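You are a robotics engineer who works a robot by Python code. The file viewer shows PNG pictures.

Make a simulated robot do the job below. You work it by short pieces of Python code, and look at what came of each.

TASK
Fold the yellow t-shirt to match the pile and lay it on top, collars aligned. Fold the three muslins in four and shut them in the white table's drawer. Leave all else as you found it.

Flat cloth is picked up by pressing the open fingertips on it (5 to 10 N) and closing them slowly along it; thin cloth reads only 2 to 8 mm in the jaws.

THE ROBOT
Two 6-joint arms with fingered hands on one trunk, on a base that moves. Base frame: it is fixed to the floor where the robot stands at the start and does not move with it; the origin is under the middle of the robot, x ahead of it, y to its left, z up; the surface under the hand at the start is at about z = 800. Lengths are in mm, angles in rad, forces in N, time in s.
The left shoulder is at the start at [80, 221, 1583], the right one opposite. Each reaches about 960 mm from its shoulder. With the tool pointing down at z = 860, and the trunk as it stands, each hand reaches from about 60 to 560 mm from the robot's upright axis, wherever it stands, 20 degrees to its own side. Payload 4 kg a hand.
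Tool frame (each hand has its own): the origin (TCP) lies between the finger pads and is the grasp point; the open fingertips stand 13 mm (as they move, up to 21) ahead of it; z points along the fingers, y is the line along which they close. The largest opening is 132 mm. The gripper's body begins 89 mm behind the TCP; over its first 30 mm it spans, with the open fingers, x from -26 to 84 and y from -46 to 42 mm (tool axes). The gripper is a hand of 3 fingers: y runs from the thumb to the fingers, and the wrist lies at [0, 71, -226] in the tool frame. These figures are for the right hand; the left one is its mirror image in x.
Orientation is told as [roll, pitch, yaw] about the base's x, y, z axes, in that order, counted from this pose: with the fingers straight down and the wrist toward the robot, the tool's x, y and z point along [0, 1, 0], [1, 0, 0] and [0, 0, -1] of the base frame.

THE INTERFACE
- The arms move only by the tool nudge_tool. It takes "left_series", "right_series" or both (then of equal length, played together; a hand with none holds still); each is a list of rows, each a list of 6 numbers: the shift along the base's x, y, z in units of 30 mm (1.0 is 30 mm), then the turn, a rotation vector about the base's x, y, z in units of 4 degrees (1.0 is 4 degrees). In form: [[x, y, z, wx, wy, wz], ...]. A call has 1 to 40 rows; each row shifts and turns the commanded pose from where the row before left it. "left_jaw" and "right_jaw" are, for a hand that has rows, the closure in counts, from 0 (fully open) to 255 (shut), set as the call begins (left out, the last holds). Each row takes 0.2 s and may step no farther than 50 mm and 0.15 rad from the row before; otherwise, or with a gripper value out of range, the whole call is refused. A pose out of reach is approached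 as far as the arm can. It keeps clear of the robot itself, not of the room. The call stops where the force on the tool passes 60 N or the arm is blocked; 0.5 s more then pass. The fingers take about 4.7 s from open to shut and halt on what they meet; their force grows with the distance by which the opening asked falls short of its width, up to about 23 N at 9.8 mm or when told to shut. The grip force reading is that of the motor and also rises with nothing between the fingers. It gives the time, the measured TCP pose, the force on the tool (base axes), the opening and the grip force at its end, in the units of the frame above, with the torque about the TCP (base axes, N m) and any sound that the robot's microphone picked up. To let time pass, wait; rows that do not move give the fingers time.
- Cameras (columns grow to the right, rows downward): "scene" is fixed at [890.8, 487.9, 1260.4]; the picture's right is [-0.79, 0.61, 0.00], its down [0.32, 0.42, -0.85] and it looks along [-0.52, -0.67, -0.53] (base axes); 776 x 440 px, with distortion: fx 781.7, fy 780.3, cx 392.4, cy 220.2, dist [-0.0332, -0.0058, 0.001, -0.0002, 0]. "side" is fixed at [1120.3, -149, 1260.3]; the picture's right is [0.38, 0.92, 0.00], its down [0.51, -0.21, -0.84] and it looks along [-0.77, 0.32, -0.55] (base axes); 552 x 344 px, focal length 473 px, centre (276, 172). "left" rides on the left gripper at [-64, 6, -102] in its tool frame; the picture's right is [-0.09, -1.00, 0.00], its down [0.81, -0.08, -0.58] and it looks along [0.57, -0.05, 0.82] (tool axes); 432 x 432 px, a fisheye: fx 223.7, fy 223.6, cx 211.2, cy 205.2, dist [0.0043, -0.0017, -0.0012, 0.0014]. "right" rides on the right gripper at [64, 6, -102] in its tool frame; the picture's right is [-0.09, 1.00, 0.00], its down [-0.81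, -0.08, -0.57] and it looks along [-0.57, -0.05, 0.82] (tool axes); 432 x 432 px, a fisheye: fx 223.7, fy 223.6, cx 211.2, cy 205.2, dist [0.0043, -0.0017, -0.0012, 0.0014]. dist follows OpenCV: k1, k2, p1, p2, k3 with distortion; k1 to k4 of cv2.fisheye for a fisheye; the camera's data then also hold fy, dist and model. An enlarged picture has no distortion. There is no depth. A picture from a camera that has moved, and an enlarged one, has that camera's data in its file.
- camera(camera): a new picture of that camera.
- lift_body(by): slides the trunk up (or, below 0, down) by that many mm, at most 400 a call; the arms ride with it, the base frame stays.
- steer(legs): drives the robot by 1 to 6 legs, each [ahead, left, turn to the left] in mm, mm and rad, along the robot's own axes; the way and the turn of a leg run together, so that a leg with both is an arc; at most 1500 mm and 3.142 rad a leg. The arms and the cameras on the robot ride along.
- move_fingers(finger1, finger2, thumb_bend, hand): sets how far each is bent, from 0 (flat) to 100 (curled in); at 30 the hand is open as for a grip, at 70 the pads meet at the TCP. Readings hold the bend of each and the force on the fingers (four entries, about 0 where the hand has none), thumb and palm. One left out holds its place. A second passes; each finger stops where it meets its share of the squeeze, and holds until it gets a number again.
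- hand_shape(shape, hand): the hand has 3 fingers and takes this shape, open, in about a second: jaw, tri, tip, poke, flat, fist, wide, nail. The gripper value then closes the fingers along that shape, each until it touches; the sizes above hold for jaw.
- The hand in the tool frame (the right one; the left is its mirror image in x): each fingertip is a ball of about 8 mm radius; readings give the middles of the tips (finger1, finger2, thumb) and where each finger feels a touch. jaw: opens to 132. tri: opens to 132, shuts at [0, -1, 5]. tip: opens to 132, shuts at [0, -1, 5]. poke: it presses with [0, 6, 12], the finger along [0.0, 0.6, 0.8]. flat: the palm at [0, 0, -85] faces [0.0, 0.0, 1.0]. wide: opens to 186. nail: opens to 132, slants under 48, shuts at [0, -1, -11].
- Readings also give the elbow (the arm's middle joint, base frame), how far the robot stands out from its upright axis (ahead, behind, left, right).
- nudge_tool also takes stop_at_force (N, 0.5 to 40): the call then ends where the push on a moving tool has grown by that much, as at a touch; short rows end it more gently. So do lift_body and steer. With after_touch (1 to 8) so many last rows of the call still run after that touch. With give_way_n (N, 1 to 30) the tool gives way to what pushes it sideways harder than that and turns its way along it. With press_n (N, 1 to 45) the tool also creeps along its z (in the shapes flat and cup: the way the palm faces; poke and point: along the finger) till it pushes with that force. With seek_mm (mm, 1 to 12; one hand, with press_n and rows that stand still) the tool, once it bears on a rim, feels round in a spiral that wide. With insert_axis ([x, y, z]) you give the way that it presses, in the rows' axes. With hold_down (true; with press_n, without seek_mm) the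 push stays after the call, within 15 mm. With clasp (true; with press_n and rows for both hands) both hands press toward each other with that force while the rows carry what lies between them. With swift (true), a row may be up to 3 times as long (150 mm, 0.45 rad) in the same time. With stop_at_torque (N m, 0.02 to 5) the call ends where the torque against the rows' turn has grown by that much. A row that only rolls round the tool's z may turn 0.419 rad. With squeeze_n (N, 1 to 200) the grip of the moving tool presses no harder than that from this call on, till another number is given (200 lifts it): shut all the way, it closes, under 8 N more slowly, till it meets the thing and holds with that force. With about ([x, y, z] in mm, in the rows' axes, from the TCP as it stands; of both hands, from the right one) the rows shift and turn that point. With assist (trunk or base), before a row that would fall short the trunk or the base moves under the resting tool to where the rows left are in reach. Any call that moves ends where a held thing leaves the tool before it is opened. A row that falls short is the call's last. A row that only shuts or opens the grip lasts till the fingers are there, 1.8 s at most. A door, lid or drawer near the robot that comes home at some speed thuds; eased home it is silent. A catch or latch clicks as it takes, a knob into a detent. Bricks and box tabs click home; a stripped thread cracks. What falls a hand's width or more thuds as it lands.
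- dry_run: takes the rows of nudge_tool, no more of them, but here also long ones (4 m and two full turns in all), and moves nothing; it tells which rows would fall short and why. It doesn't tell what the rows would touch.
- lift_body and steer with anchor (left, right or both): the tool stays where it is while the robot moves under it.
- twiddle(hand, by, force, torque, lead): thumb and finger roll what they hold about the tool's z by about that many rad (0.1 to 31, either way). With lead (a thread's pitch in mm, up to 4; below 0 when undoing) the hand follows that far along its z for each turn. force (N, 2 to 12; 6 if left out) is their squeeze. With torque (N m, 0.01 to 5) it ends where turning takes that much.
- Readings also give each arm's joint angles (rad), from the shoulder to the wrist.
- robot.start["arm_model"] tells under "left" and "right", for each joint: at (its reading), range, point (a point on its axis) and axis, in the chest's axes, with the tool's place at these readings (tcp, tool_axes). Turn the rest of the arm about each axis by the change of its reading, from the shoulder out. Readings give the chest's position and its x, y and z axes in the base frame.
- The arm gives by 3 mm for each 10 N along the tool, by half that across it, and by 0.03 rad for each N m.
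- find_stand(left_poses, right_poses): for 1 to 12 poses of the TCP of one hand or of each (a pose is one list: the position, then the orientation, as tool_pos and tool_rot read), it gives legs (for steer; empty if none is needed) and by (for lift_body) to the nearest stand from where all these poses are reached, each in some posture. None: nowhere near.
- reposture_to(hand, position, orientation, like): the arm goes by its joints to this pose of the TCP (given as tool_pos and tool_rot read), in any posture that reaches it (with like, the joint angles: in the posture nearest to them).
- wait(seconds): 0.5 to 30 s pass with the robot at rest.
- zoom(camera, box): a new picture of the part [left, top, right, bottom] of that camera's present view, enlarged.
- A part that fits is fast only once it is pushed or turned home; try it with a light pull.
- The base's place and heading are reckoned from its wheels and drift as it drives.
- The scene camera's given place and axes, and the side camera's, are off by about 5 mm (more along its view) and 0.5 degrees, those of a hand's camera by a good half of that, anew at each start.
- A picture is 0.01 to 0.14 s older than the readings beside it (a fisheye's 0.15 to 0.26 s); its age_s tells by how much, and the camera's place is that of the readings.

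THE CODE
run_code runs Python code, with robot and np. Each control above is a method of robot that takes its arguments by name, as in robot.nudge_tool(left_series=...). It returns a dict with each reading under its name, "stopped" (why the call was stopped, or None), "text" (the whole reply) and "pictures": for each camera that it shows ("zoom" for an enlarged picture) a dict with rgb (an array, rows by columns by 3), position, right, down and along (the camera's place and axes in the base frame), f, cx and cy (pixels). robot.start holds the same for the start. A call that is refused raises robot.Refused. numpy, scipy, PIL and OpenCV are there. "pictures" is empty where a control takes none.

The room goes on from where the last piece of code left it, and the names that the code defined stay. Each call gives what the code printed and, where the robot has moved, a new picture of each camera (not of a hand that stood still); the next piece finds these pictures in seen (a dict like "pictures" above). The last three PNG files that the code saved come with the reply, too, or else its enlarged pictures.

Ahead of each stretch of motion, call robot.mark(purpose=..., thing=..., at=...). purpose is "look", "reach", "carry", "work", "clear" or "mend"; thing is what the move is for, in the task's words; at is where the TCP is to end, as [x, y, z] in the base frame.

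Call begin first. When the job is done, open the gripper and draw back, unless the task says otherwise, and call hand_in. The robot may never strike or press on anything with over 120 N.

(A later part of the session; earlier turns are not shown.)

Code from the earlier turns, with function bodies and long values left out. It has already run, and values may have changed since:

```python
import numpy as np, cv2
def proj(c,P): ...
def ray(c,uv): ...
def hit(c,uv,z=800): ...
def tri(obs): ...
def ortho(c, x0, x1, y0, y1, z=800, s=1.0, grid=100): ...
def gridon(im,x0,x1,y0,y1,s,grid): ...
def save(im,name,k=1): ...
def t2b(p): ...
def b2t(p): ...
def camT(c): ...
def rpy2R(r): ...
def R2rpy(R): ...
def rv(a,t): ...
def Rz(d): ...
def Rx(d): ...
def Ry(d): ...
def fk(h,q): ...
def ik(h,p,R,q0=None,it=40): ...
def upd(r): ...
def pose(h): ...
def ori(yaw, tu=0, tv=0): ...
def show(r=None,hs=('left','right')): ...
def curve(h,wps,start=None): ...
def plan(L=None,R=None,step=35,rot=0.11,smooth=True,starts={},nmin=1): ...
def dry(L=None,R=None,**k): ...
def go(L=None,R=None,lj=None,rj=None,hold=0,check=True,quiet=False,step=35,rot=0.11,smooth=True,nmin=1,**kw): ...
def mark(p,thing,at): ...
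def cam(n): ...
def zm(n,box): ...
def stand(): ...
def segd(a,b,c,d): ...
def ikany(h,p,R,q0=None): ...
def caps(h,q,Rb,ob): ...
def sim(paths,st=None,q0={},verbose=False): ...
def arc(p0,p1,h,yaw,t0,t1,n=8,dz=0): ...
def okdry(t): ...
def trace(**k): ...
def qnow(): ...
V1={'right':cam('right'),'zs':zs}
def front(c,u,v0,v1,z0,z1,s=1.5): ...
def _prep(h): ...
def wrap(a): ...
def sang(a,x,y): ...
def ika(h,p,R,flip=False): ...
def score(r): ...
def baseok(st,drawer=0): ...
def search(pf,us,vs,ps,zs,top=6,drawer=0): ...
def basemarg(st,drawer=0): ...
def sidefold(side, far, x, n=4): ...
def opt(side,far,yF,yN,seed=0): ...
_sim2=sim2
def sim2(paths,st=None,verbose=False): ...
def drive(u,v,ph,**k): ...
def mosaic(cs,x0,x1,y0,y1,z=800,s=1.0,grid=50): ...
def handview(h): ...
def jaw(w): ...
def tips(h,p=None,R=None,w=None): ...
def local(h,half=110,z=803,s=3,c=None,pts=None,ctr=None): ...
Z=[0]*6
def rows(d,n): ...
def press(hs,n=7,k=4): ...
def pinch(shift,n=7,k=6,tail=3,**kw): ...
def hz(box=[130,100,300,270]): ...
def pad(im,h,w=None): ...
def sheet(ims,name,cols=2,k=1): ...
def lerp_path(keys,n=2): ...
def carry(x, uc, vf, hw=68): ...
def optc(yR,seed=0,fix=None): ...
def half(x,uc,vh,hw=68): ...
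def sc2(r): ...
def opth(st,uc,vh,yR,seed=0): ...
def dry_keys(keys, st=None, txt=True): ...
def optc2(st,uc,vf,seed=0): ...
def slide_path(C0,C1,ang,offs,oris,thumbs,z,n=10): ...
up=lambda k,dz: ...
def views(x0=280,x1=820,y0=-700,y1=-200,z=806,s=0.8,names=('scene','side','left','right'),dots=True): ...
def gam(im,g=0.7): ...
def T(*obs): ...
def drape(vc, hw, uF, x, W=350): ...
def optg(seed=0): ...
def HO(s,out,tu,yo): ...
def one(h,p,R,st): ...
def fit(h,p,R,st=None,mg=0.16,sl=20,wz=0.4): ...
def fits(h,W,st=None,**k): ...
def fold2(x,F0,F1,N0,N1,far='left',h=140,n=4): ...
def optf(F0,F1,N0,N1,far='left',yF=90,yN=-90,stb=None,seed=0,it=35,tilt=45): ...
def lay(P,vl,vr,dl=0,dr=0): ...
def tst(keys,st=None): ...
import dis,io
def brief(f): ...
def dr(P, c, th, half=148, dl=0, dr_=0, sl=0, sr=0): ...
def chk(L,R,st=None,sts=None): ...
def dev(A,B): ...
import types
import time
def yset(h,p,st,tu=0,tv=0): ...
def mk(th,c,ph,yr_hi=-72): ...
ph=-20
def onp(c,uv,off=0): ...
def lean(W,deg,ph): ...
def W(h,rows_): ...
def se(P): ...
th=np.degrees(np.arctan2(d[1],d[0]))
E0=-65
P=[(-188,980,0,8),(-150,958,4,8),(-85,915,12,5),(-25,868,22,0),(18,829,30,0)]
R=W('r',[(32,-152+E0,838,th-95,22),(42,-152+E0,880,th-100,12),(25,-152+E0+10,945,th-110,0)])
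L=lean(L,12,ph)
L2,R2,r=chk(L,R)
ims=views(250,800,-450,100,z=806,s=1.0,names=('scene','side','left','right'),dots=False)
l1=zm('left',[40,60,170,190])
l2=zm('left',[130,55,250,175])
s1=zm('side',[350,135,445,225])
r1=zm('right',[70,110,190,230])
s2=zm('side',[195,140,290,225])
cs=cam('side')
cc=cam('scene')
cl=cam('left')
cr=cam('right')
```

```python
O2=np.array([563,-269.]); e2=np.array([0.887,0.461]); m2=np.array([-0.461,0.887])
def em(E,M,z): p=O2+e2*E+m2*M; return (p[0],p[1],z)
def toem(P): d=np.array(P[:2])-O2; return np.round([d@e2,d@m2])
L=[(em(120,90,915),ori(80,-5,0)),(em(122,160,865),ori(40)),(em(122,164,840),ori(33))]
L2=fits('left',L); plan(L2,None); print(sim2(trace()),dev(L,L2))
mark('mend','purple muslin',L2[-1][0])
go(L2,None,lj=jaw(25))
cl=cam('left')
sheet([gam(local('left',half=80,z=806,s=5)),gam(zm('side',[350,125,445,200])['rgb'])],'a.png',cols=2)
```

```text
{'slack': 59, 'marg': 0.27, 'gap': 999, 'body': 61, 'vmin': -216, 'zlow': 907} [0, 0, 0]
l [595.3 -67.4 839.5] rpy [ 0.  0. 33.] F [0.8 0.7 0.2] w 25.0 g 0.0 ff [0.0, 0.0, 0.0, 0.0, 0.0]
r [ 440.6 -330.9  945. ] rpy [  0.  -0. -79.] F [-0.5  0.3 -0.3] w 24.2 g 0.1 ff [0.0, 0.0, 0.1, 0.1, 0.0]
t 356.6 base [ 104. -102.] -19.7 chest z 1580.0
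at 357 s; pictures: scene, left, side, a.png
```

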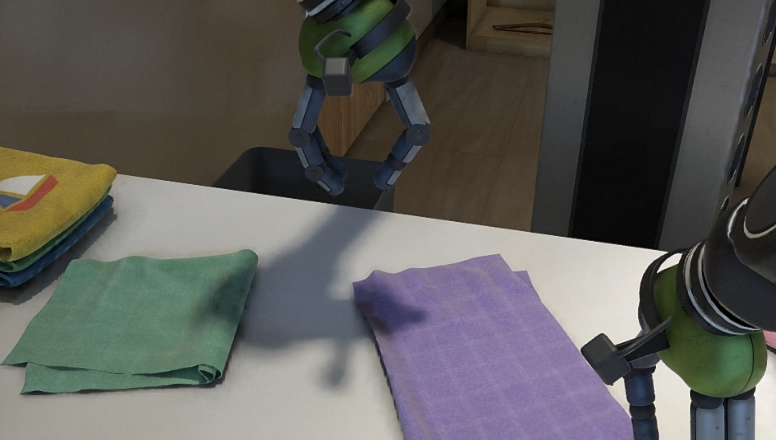

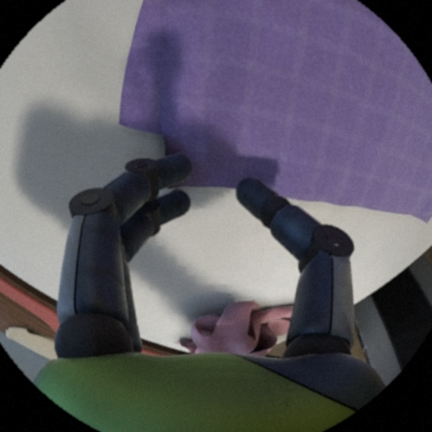

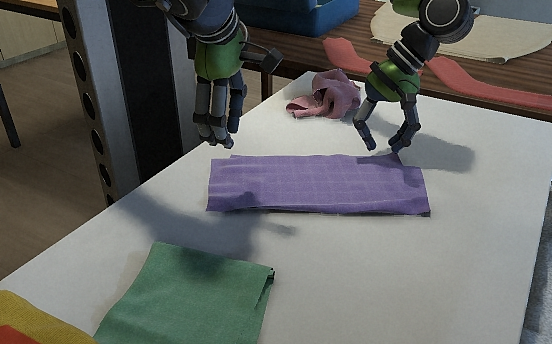

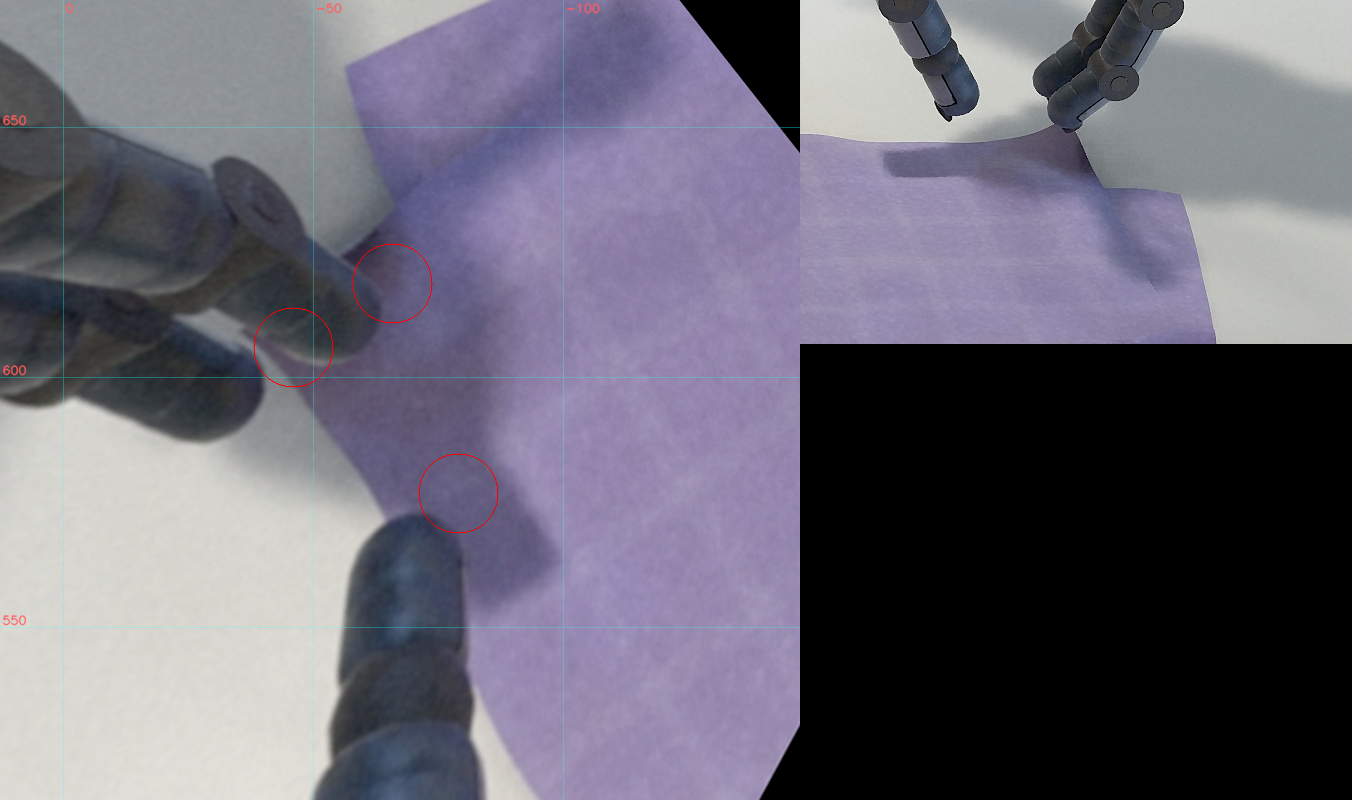

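```python
go([((594,-65.5,820),ori(33))],None,step=12,quiet=True)
press(['left'],7,3)
pinch({'left':(-4,-2,0)},k=3,tail=6)
go([((592,-69,840),None),((600,-80,865),ori(36))],None,step=15)
sheet([gam(zm('side',[330,115,455,225])['rgb']),gam(zm('left',[100,70,300,270])['rgb'])],'a.png',cols=2,k=1.6)
```

```text
l [599.9 -80.6 864.5] rpy [ 0. -0. 36.] F [0.2 0.4 0. ] w 0.0 g 5.5 ff [0.1, 0.1, 0.1, 0.0, 0.0]
r [ 440.5 -331.   945. ] rpy [  0.  -0. -79.] F [-0.5  0.4 -0.3] w 24.2 g 0.1 ff [0.0, 0.1, 0.0, 0.0, 0.0]
t 362.1 base [ 104. -102.] -19.7 chest z 1580.0
at 362 s; pictures: scene, left, side, a.png
```

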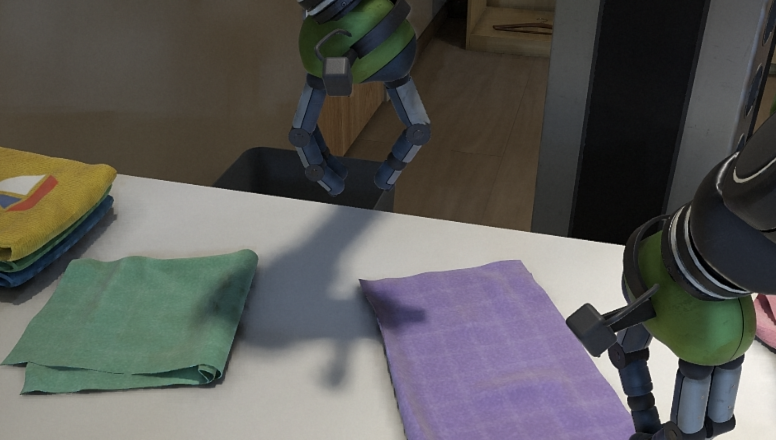

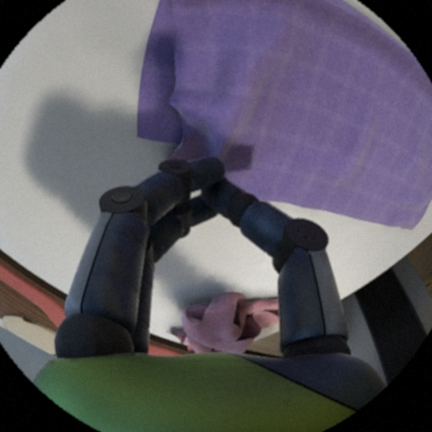

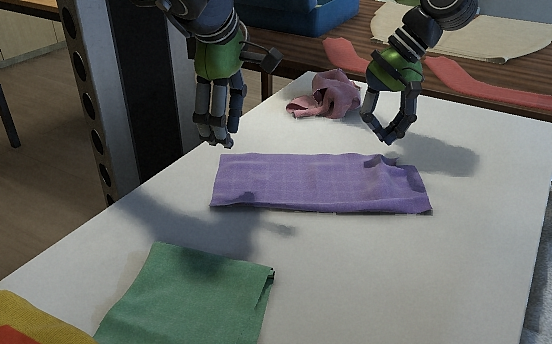

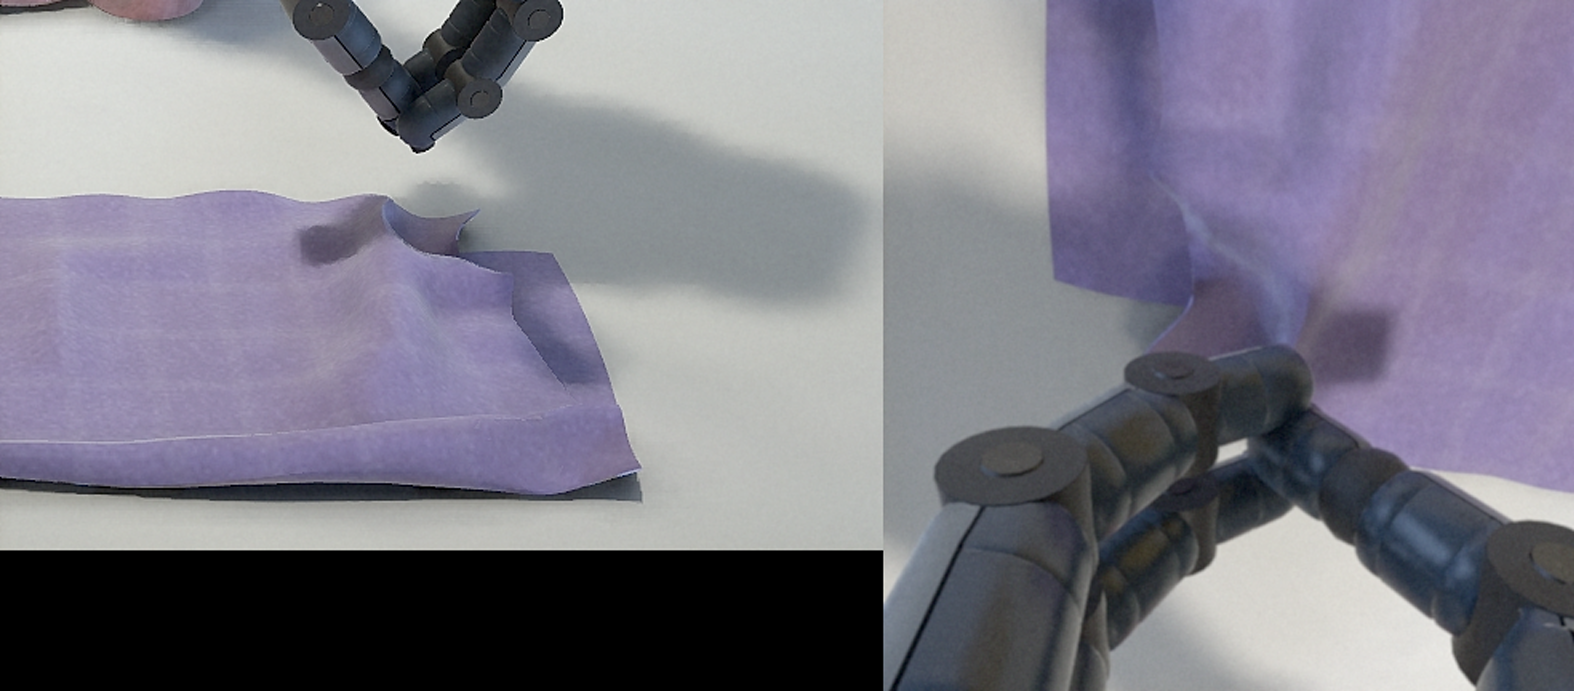

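```python
ims=views(300,760,-400,0,z=806,s=1.5,names=('scene','side','left','right'),dots=False)
sheet([gam(i) for i in ims],'a.png',cols=2)
s1=zm('side',[355,135,445,220]); l1=zm('left',[120,60,260,200])
sheet([gam(s1['rgb']),gam(l1['rgb'])],'b.png',cols=2,k=1.7)
```

```text
at 362 s; pictures: a.png, b.png
```

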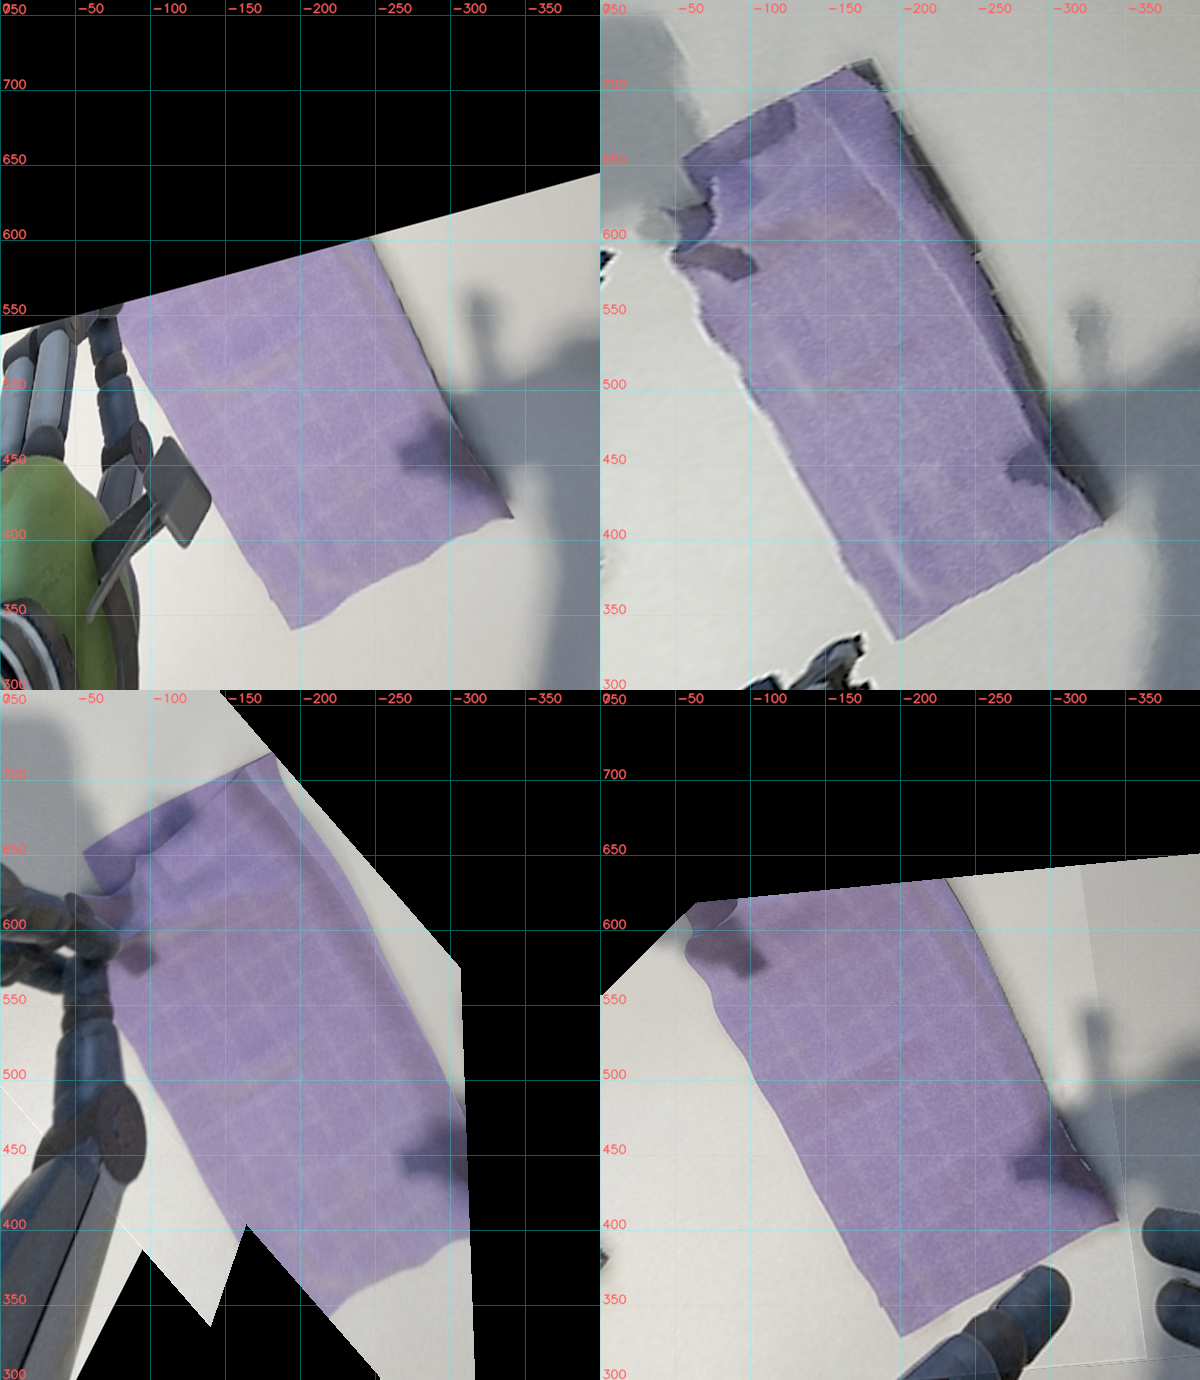

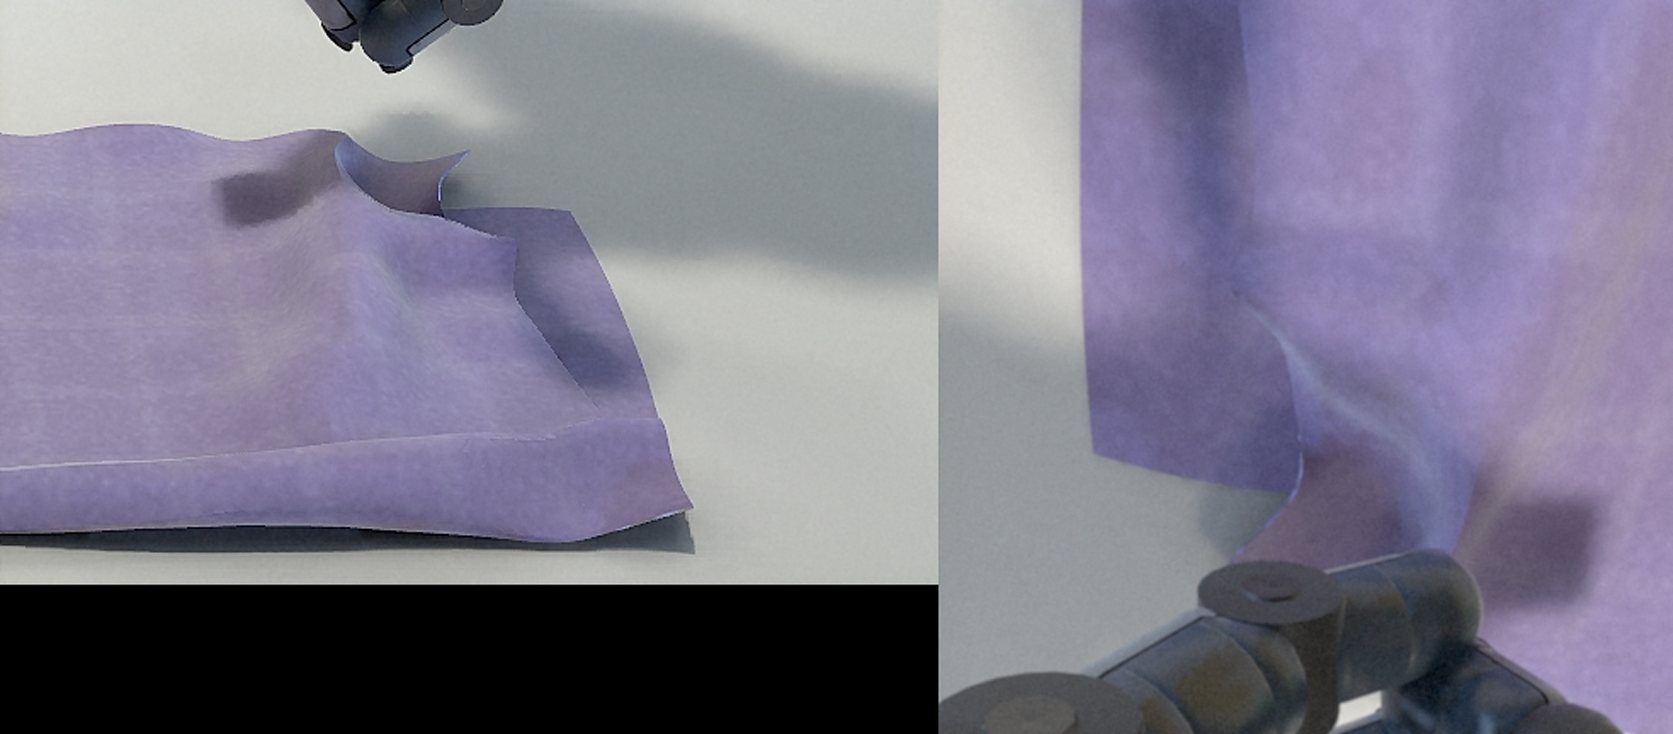

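```python
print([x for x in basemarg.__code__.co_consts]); brief(basemarg)
cc=cam('scene'); cs=cam('side'); cr=cam('right')
sheet([gam(ortho(cc,-1300,300,-1000,600,z=0,s=0.4,grid=200)),gam(ortho(cs,-1300,300,-1000,600,z=0,s=0.4,grid=200)),gam(ortho(cr,-1300,300,-1000,600,z=0,s=0.4,grid=200))],'a.png',cols=3)
try:
    sheet([gam(V1['handle']['rgb']),gam(V1['zs'][0]['rgb'])],'b.png',cols=2,k=1.6); print(np.round(V1['handle']['position']))
except Exception as ex: print(ex)
```

```text
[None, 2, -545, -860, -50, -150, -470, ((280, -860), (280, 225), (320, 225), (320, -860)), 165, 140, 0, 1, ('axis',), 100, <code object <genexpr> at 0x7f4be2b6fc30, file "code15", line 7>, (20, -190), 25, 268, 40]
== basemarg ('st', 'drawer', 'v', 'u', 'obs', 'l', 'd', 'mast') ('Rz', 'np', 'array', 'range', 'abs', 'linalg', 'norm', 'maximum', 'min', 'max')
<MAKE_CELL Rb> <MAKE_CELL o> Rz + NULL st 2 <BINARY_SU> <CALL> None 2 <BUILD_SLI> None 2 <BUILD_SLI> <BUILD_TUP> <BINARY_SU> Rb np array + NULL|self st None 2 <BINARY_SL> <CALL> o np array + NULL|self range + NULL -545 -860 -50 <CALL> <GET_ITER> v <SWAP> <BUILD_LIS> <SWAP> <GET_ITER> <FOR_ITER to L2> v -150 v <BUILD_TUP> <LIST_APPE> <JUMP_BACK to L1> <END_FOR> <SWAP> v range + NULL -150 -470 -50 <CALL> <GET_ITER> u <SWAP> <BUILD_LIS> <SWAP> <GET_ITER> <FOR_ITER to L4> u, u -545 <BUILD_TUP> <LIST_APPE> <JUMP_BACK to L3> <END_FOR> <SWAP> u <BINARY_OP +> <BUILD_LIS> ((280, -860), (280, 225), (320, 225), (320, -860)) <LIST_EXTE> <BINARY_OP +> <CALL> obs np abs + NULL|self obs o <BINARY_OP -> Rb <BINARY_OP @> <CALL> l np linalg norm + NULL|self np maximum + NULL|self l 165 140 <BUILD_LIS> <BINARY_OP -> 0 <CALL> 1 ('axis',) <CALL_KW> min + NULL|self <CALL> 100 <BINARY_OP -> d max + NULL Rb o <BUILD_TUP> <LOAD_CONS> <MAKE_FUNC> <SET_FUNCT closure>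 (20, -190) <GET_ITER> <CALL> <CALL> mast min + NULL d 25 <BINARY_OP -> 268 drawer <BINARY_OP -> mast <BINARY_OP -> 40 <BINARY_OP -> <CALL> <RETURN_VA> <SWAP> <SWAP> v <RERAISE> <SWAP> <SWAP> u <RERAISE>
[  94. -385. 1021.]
at 362 s; pictures: a.png, b.png
```

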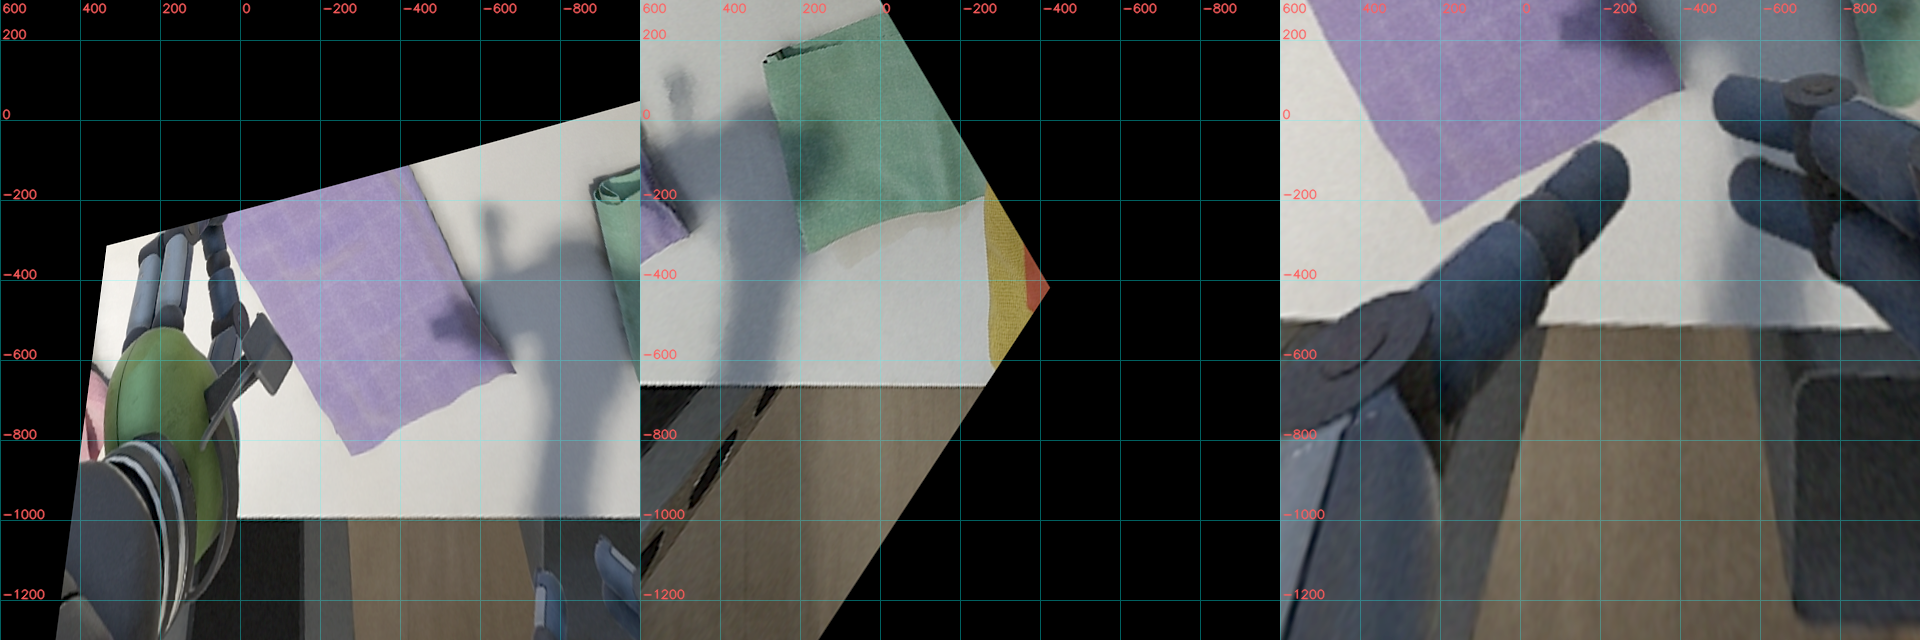

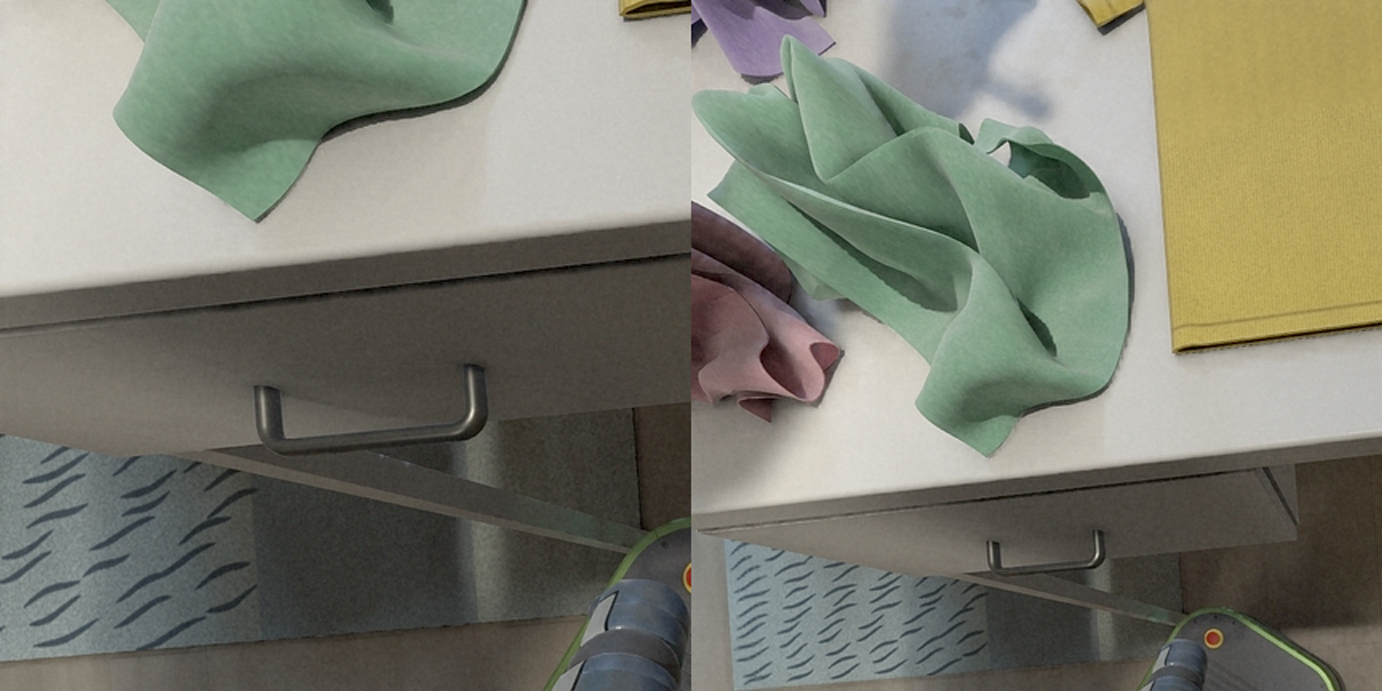

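```python
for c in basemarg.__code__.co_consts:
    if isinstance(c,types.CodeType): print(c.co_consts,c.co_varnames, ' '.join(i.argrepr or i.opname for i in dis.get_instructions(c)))
brief(caps); print(); brief(_sim2); print(); brief(one)
```

```text
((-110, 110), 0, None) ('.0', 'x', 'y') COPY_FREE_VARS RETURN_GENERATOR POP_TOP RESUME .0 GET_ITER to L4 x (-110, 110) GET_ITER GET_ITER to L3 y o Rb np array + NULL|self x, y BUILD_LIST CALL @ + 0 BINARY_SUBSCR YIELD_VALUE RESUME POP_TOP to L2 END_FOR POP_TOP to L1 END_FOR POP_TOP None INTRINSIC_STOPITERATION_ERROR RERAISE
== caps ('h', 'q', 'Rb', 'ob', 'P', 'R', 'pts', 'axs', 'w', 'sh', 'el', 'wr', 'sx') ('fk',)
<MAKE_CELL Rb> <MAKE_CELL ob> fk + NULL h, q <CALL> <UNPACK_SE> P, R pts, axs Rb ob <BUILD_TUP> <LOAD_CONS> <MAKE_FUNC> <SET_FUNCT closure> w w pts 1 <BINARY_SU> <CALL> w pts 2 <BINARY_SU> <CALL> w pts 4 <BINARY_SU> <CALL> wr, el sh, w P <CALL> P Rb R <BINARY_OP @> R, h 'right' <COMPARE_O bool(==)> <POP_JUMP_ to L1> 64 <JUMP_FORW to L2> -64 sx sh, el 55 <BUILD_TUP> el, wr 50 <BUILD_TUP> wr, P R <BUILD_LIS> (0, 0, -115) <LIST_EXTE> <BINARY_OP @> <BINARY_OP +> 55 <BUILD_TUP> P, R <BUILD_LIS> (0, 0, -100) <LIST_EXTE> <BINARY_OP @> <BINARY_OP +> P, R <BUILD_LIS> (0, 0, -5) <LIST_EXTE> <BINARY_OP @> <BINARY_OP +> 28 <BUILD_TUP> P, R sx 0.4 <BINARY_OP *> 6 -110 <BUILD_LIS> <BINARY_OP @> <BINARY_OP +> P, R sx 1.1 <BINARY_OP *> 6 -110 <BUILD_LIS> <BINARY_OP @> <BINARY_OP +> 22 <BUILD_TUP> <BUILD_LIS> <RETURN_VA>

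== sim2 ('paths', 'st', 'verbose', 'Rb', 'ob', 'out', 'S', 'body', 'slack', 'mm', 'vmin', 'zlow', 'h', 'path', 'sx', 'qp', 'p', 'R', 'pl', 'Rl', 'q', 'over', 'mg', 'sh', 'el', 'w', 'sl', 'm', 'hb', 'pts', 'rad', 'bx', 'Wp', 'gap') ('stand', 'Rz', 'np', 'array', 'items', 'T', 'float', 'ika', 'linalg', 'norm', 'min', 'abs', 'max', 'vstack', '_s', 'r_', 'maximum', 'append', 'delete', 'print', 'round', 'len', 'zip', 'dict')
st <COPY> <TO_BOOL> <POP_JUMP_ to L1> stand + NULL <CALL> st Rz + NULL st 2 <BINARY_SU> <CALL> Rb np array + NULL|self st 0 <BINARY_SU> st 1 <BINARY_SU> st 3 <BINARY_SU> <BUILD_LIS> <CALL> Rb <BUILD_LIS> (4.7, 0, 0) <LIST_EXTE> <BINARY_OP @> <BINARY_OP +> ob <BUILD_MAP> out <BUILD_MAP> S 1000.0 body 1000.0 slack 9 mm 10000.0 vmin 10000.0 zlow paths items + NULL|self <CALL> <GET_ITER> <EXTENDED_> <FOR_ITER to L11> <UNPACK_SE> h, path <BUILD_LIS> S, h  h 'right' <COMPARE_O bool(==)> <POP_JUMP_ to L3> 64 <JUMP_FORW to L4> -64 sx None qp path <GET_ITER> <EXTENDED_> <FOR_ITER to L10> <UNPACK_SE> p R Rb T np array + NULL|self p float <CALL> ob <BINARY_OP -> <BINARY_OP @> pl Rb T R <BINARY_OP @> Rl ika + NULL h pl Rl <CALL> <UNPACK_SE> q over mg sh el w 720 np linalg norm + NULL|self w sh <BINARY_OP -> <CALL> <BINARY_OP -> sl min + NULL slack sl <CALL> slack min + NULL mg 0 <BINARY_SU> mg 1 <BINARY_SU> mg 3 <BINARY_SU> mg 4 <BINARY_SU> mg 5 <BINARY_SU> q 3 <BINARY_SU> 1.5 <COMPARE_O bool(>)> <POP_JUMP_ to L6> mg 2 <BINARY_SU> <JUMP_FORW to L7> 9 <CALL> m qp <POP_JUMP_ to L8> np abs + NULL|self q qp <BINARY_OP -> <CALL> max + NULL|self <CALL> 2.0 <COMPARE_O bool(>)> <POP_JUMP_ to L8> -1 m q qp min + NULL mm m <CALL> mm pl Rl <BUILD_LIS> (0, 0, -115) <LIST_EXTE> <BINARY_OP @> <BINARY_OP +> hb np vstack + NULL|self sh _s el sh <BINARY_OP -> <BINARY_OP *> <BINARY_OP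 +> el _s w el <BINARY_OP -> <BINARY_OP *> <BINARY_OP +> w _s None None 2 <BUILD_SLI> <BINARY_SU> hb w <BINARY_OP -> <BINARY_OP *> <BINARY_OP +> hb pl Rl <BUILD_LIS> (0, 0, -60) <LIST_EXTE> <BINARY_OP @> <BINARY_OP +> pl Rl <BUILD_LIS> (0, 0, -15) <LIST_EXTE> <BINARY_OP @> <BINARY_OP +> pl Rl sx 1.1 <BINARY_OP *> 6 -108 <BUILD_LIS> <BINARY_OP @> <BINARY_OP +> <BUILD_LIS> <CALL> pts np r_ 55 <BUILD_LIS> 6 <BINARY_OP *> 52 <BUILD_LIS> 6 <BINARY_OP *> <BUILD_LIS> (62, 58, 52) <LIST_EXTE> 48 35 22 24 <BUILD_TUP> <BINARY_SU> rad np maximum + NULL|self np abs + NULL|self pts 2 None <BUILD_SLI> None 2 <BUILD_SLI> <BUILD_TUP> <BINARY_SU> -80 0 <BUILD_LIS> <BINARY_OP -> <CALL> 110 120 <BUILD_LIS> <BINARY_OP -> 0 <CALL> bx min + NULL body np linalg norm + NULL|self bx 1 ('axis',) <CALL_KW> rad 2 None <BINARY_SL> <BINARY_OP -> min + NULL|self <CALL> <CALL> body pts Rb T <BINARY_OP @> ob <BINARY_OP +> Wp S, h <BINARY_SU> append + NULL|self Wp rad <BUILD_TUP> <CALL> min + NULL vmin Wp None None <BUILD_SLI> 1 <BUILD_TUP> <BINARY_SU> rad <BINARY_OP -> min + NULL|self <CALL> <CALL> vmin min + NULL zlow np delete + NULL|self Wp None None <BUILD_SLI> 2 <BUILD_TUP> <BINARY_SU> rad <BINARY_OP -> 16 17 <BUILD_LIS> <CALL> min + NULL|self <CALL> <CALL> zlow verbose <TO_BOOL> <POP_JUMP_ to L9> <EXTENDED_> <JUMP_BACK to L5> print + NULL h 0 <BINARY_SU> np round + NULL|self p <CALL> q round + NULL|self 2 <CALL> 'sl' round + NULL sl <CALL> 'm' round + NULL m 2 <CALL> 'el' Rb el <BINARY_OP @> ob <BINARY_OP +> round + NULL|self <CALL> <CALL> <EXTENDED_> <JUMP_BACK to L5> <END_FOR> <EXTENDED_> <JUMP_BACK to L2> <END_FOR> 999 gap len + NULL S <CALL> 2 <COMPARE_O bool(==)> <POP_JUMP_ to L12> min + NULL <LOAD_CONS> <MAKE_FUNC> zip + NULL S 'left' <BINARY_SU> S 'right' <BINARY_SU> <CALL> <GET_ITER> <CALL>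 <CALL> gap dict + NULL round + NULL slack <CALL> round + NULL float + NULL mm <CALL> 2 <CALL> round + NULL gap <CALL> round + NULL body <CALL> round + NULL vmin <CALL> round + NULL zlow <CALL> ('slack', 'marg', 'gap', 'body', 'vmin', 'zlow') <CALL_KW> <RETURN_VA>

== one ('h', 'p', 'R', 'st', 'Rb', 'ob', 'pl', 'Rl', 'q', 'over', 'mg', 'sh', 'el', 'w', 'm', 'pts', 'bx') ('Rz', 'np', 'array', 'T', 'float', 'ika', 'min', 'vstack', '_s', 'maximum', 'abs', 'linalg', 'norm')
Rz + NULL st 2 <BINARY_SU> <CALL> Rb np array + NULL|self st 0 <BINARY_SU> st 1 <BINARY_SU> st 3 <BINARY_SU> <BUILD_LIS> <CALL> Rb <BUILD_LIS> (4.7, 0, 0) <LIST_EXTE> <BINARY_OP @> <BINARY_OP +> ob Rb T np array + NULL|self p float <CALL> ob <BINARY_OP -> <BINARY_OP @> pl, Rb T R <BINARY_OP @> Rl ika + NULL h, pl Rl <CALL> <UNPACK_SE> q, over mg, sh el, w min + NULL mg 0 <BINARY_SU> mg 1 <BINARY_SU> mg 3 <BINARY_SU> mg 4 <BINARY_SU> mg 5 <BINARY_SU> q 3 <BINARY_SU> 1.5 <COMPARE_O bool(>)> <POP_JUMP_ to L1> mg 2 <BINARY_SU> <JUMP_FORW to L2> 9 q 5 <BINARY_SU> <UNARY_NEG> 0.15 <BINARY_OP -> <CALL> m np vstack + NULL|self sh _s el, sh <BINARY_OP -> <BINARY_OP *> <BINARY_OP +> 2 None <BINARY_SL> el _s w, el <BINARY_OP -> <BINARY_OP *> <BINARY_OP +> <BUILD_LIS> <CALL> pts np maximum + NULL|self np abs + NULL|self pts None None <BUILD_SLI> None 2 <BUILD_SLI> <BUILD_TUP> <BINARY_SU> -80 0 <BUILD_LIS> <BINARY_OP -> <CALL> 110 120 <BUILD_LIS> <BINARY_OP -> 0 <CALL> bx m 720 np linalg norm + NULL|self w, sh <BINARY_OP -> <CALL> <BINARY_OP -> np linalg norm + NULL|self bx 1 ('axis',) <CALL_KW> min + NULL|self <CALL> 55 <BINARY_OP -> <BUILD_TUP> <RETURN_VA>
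at 362 s; pictures: none, as the robot has not moved
```

```python
def bm(st,ufront):
    # clearance: base vs bin/legs, mast (front -60) vs open drawer handle
    Rb=Rz(st[2])[:2,:2]; o=np.array(st[:2])
    obs=np.array([(-150,v) for v in range(-545,-860,-50)]+[(u,-545) for u in range(-150,-470,-50)]+[(280,-860),(280,225),(320,225)],float)
    l=np.abs((obs-o)@Rb); d=np.linalg.norm(np.maximum(l-[165,140],0),axis=1).min()-100
    dr_=np.array([(ufront,v) for v in range(-300,240,20)]+[(ufront-42,v) for v in range(-100,45,20)],float)
    l=(dr_-o)@Rb; dm=np.linalg.norm(np.maximum(np.abs(l-[-150,0])-[90,125],0),axis=1).min()
    return round(d),round(dm)
def sc(ms): 
    ms=np.array(ms); return min(ms[:,0].min(),0.35)+min(0,ms[:,1].min()-25)/150+min(0,ms[:,2].min()-5)/150
res=[]
t0=time.time()
pR=np.array([555,-249,818.]); pL=np.array([499,-146,818.])
for u0 in (-220,-160,-100,-50):
  for v0 in (-280,-200,-120,-40):
    for ph_ in (-45,-30,-15,0,15):
      for cz in (1250,1350,1450):
        st=(u0,v0,ph_,cz); b=bm(st,-25)
        if b[0]<20 or b[1]<35: continue
        sp=sc([one('right',pR,ori(-153),st),one('left',pL,ori(27),st)])
        best=(-9,)
        for h in ('left','right'):
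          for t in (35,50,65,80):
            for y in (0,180):
              s_=sc([one(h,np.array([u,-32,693.]),ori(y,-t,0),st) for u in (232,90,-55)])
              if s_>best[0]: best=(round(s_,2),h,t,y)
        res.append((round(min(sp,best[0]),2),round(sp,2),best,st,b))
print(time.time()-t0)
for r in sorted(res,reverse=True)[:14]: print(r)
print()
for r in sorted(res,key=lambda r:-r[2][0])[:14]: print(r)
```

```text
2.6012110710144043
(np.float64(-0.13), np.float64(-0.13), (np.float64(0.07), 'left', 35, 0), (-220, -40, -15, 1250), (231, 187))
(np.float64(-0.13), np.float64(-0.13), (np.float64(-0.12), 'right', 35, 0), (-160, -280, 0, 1350), (25, 163))
(np.float64(-0.18), np.float64(-0.05), (np.float64(-0.18), 'right', 35, 0), (-160, -200, 0, 1350), (105, 153))
(np.float64(-0.2), np.float64(-0.2), (np.float64(-0.18), 'right', 35, 0), (-160, -200, 0, 1250), (105, 153))
(np.float64(-0.25), np.float64(-0.13), (np.float64(-0.25), 'right', 35, 0), (-160, -120, 0, 1350), (185, 153))
(np.float64(-0.25), np.float64(-0.13), (np.float64(-0.25), 'right', 35, 0), (-160, -120, 0, 1250), (185, 153))
(np.float64(-0.25), np.float64(-0.25), (np.float64(0.28), 'left', 35, 0), (-220, -40, -15, 1350), (231, 187))
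(np.float64(-0.25), np.float64(-0.25), (np.float64(-0.23), 'right', 35, 0), (-160, -200, 0, 1450), (105, 153))
(np.float64(-0.26), np.float64(-0.1), (np.float64(-0.26), 'right', 35, 0), (-100, -200, 15, 1350), (69, 107))
(np.float64(-0.26), np.float64(-0.18), (np.float64(-0.26), 'right', 35, 0), (-100, -200, 15, 1250), (69, 107))
(np.float64(-0.26), np.float64(-0.26), (np.float64(0.08), 'right', 35, 0), (-220, -120, -15, 1350), (153, 179))
(np.float64(-0.29), np.float64(-0.29), (np.float64(0.18), 'right', 35, 0), (-220, -280, 0, 1250), (25, 220))
(np.float64(-0.29), np.float64(-0.29), (np.float64(-0.02), 'right', 35, 0), (-220, -120, -15, 1250), (153, 179))
(np.float64(-0.29), np.float64(-0.29), (np.float64(-0.12), 'right', 35, 0), (-160, -280, 0, 1250), (25, 163))

(np.float64(-0.63), np.float64(-0.63), (0.35, 'left', 35, 0), (-220, -200, 0, 1450), (105, 213))
(np.float64(-0.84), np.float64(-0.84), (0.35, 'left', 35, 0), (-220, -200, 15, 1350), (67, 224))
(np.float64(-1.02), np.float64(-1.02), (0.35, 'left', 35, 0), (-220, -200, 15, 1450), (67, 224))
(np.float64(-0.92), np.float64(-0.92), (0.35, 'left', 35, 0), (-220, -120, 15, 1350), (147, 213))
(np.float64(-1.1), np.float64(-1.1), (0.35, 'left', 35, 0), (-220, -120, 15, 1450), (147, 213))
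(np.float64(-0.51), np.float64(-0.51), (np.float64(0.34), 'left', 35, 0), (-220, -120, 0, 1350), (185, 213))
(np.float64(-0.71), np.float64(-0.71), (np.float64(0.34), 'left', 35, 0), (-220, -120, 0, 1450), (185, 213))
(np.float64(-0.43), np.float64(-0.43), (np.float64(0.31), 'left', 35, 0), (-220, -200, 0, 1350), (105, 213))
(np.float64(-0.64), np.float64(-0.64), (np.float64(0.31), 'left', 35, 0), (-220, -40, 0, 1350), (258, 213))
(np.float64(-1.05), np.float64(-1.05), (np.float64(0.31), 'right', 35, 0), (-220, -40, 15, 1350), (227, 192))
(np.float64(-0.83), np.float64(-0.83), (np.float64(0.3), 'left', 35, 0), (-220, -40, 0, 1450), (258, 213))
(np.float64(-1.23), np.float64(-1.23), (np.float64(0.3), 'right', 35, 0), (-220, -40, 15, 1450), (227, 192))
(np.float64(-0.25), np.float64(-0.25), (np.float64(0.28), 'left', 35, 0), (-220, -40, -15, 1350), (231, 187))
(np.float64(-0.45), np.float64(-0.45), (np.float64(0.28), 'left', 35, 0), (-220, -40, -15, 1450), (231, 187))
at 362 s; pictures: none, as the robot has not moved
```

```python
res=[]
for u0 in (-300,-260,-220,-180):
  for v0 in (-260,-220,-160,-100):
    for ph_ in (-20,-10,0,10):
      for cz in (1300,1380,1460):
        st=(u0,v0,ph_,cz); b=bm(st,-25)
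        if b[0]<35 or b[1]<35: continue
        for h in ('left','right'):
            ms=[one(h,np.array([u,-32,693.]),ori(0,-55,0),st) for u in (232,90,-70)]
            res.append((round(float(sc(ms)),2),h,st,b,np.array(ms).min(0).round(2).tolist()))
for u0 in (-300,-260,-220,-180):
    for r in sorted([r for r in res if r[2][0]==u0],reverse=True)[:4]: print(r)
print(ori(0,-55,0).round(2))
```

```text
(0.35, 'left', (-300, -160, 10, 1460), (119, 300), [0.54, 35.95, 17.0])
(0.35, 'left', (-300, -160, 10, 1380), (119, 300), [0.53, 102.34, 17.0])
(0.35, 'left', (-300, -160, 10, 1300), (119, 300), [0.45, 165.13, 17.0])
(0.35, 'left', (-300, -220, 10, 1460), (59, 310), [0.56, 42.42, 41.53])
(0.24, 'left', (-260, -220, 10, 1460), (58, 271), [0.24, 62.03, 16.58])
(0.24, 'left', (-260, -220, 10, 1380), (58, 271), [0.24, 131.35, 16.58])
(0.24, 'left', (-260, -220, 10, 1300), (58, 271), [0.24, 197.62, 16.58])
(0.18, 'right', (-260, -220, 10, 1380), (58, 271), [0.29, 44.33, -11.67])
(-0.14, 'right', (-220, -220, 10, 1380), (59, 232), [0.19, 56.91, -44.87])
(-0.14, 'right', (-220, -220, 10, 1300), (59, 232), [0.19, 114.95, -44.45])
(-0.23, 'right', (-220, -160, 10, 1380), (119, 221), [0.15, 90.48, -52.28])
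(-0.23, 'right', (-220, -160, 10, 1300), (119, 221), [0.15, 151.94, -51.67])
(-0.3, 'right', (-180, -220, 10, 1380), (60, 192), [0.1, 67.09, -55.0])
(-0.3, 'right', (-180, -220, 10, 1300), (60, 192), [0.1, 126.13, -55.0])
(-0.35, 'right', (-180, -260, 0, 1300), (45, 177), [0.05, 77.27, -55.0])
(-0.36, 'right', (-180, -160, 10, 1460), (119, 182), [0.04, 34.93, -55.0])
[[ 0.    0.57  0.82]
 [ 1.    0.    0.  ]
 [ 0.    0.82 -0.57]]
at 362 s; pictures: none, as the robot has not moved
```

```python
cs=cam('side'); cc=cam('scene'); cr=cam('right'); cl=cam('left')
print(hit(cs,(16,147),0), hit(cc,(735,185),0), hit(cs,(177,160),0))
sheet([gam(cs['rgb']),gam(cr['rgb']),gam(cl['rgb'])],'a.png',cols=3,k=1.3)
sheet([gam(zm('right',[0,190,200,390])['rgb']),gam(zm('right',[110,220,320,380])['rgb'])],'b.png',cols=2,k=1.6)
```

```text
[-1474.21718156   364.77731193     0.        ] [-1.46124084e+03  3.56646361e+02 -2.27373675e-13] [-657.00831088  697.08656439    0.        ]
at 362 s; pictures: a.png, b.png
```

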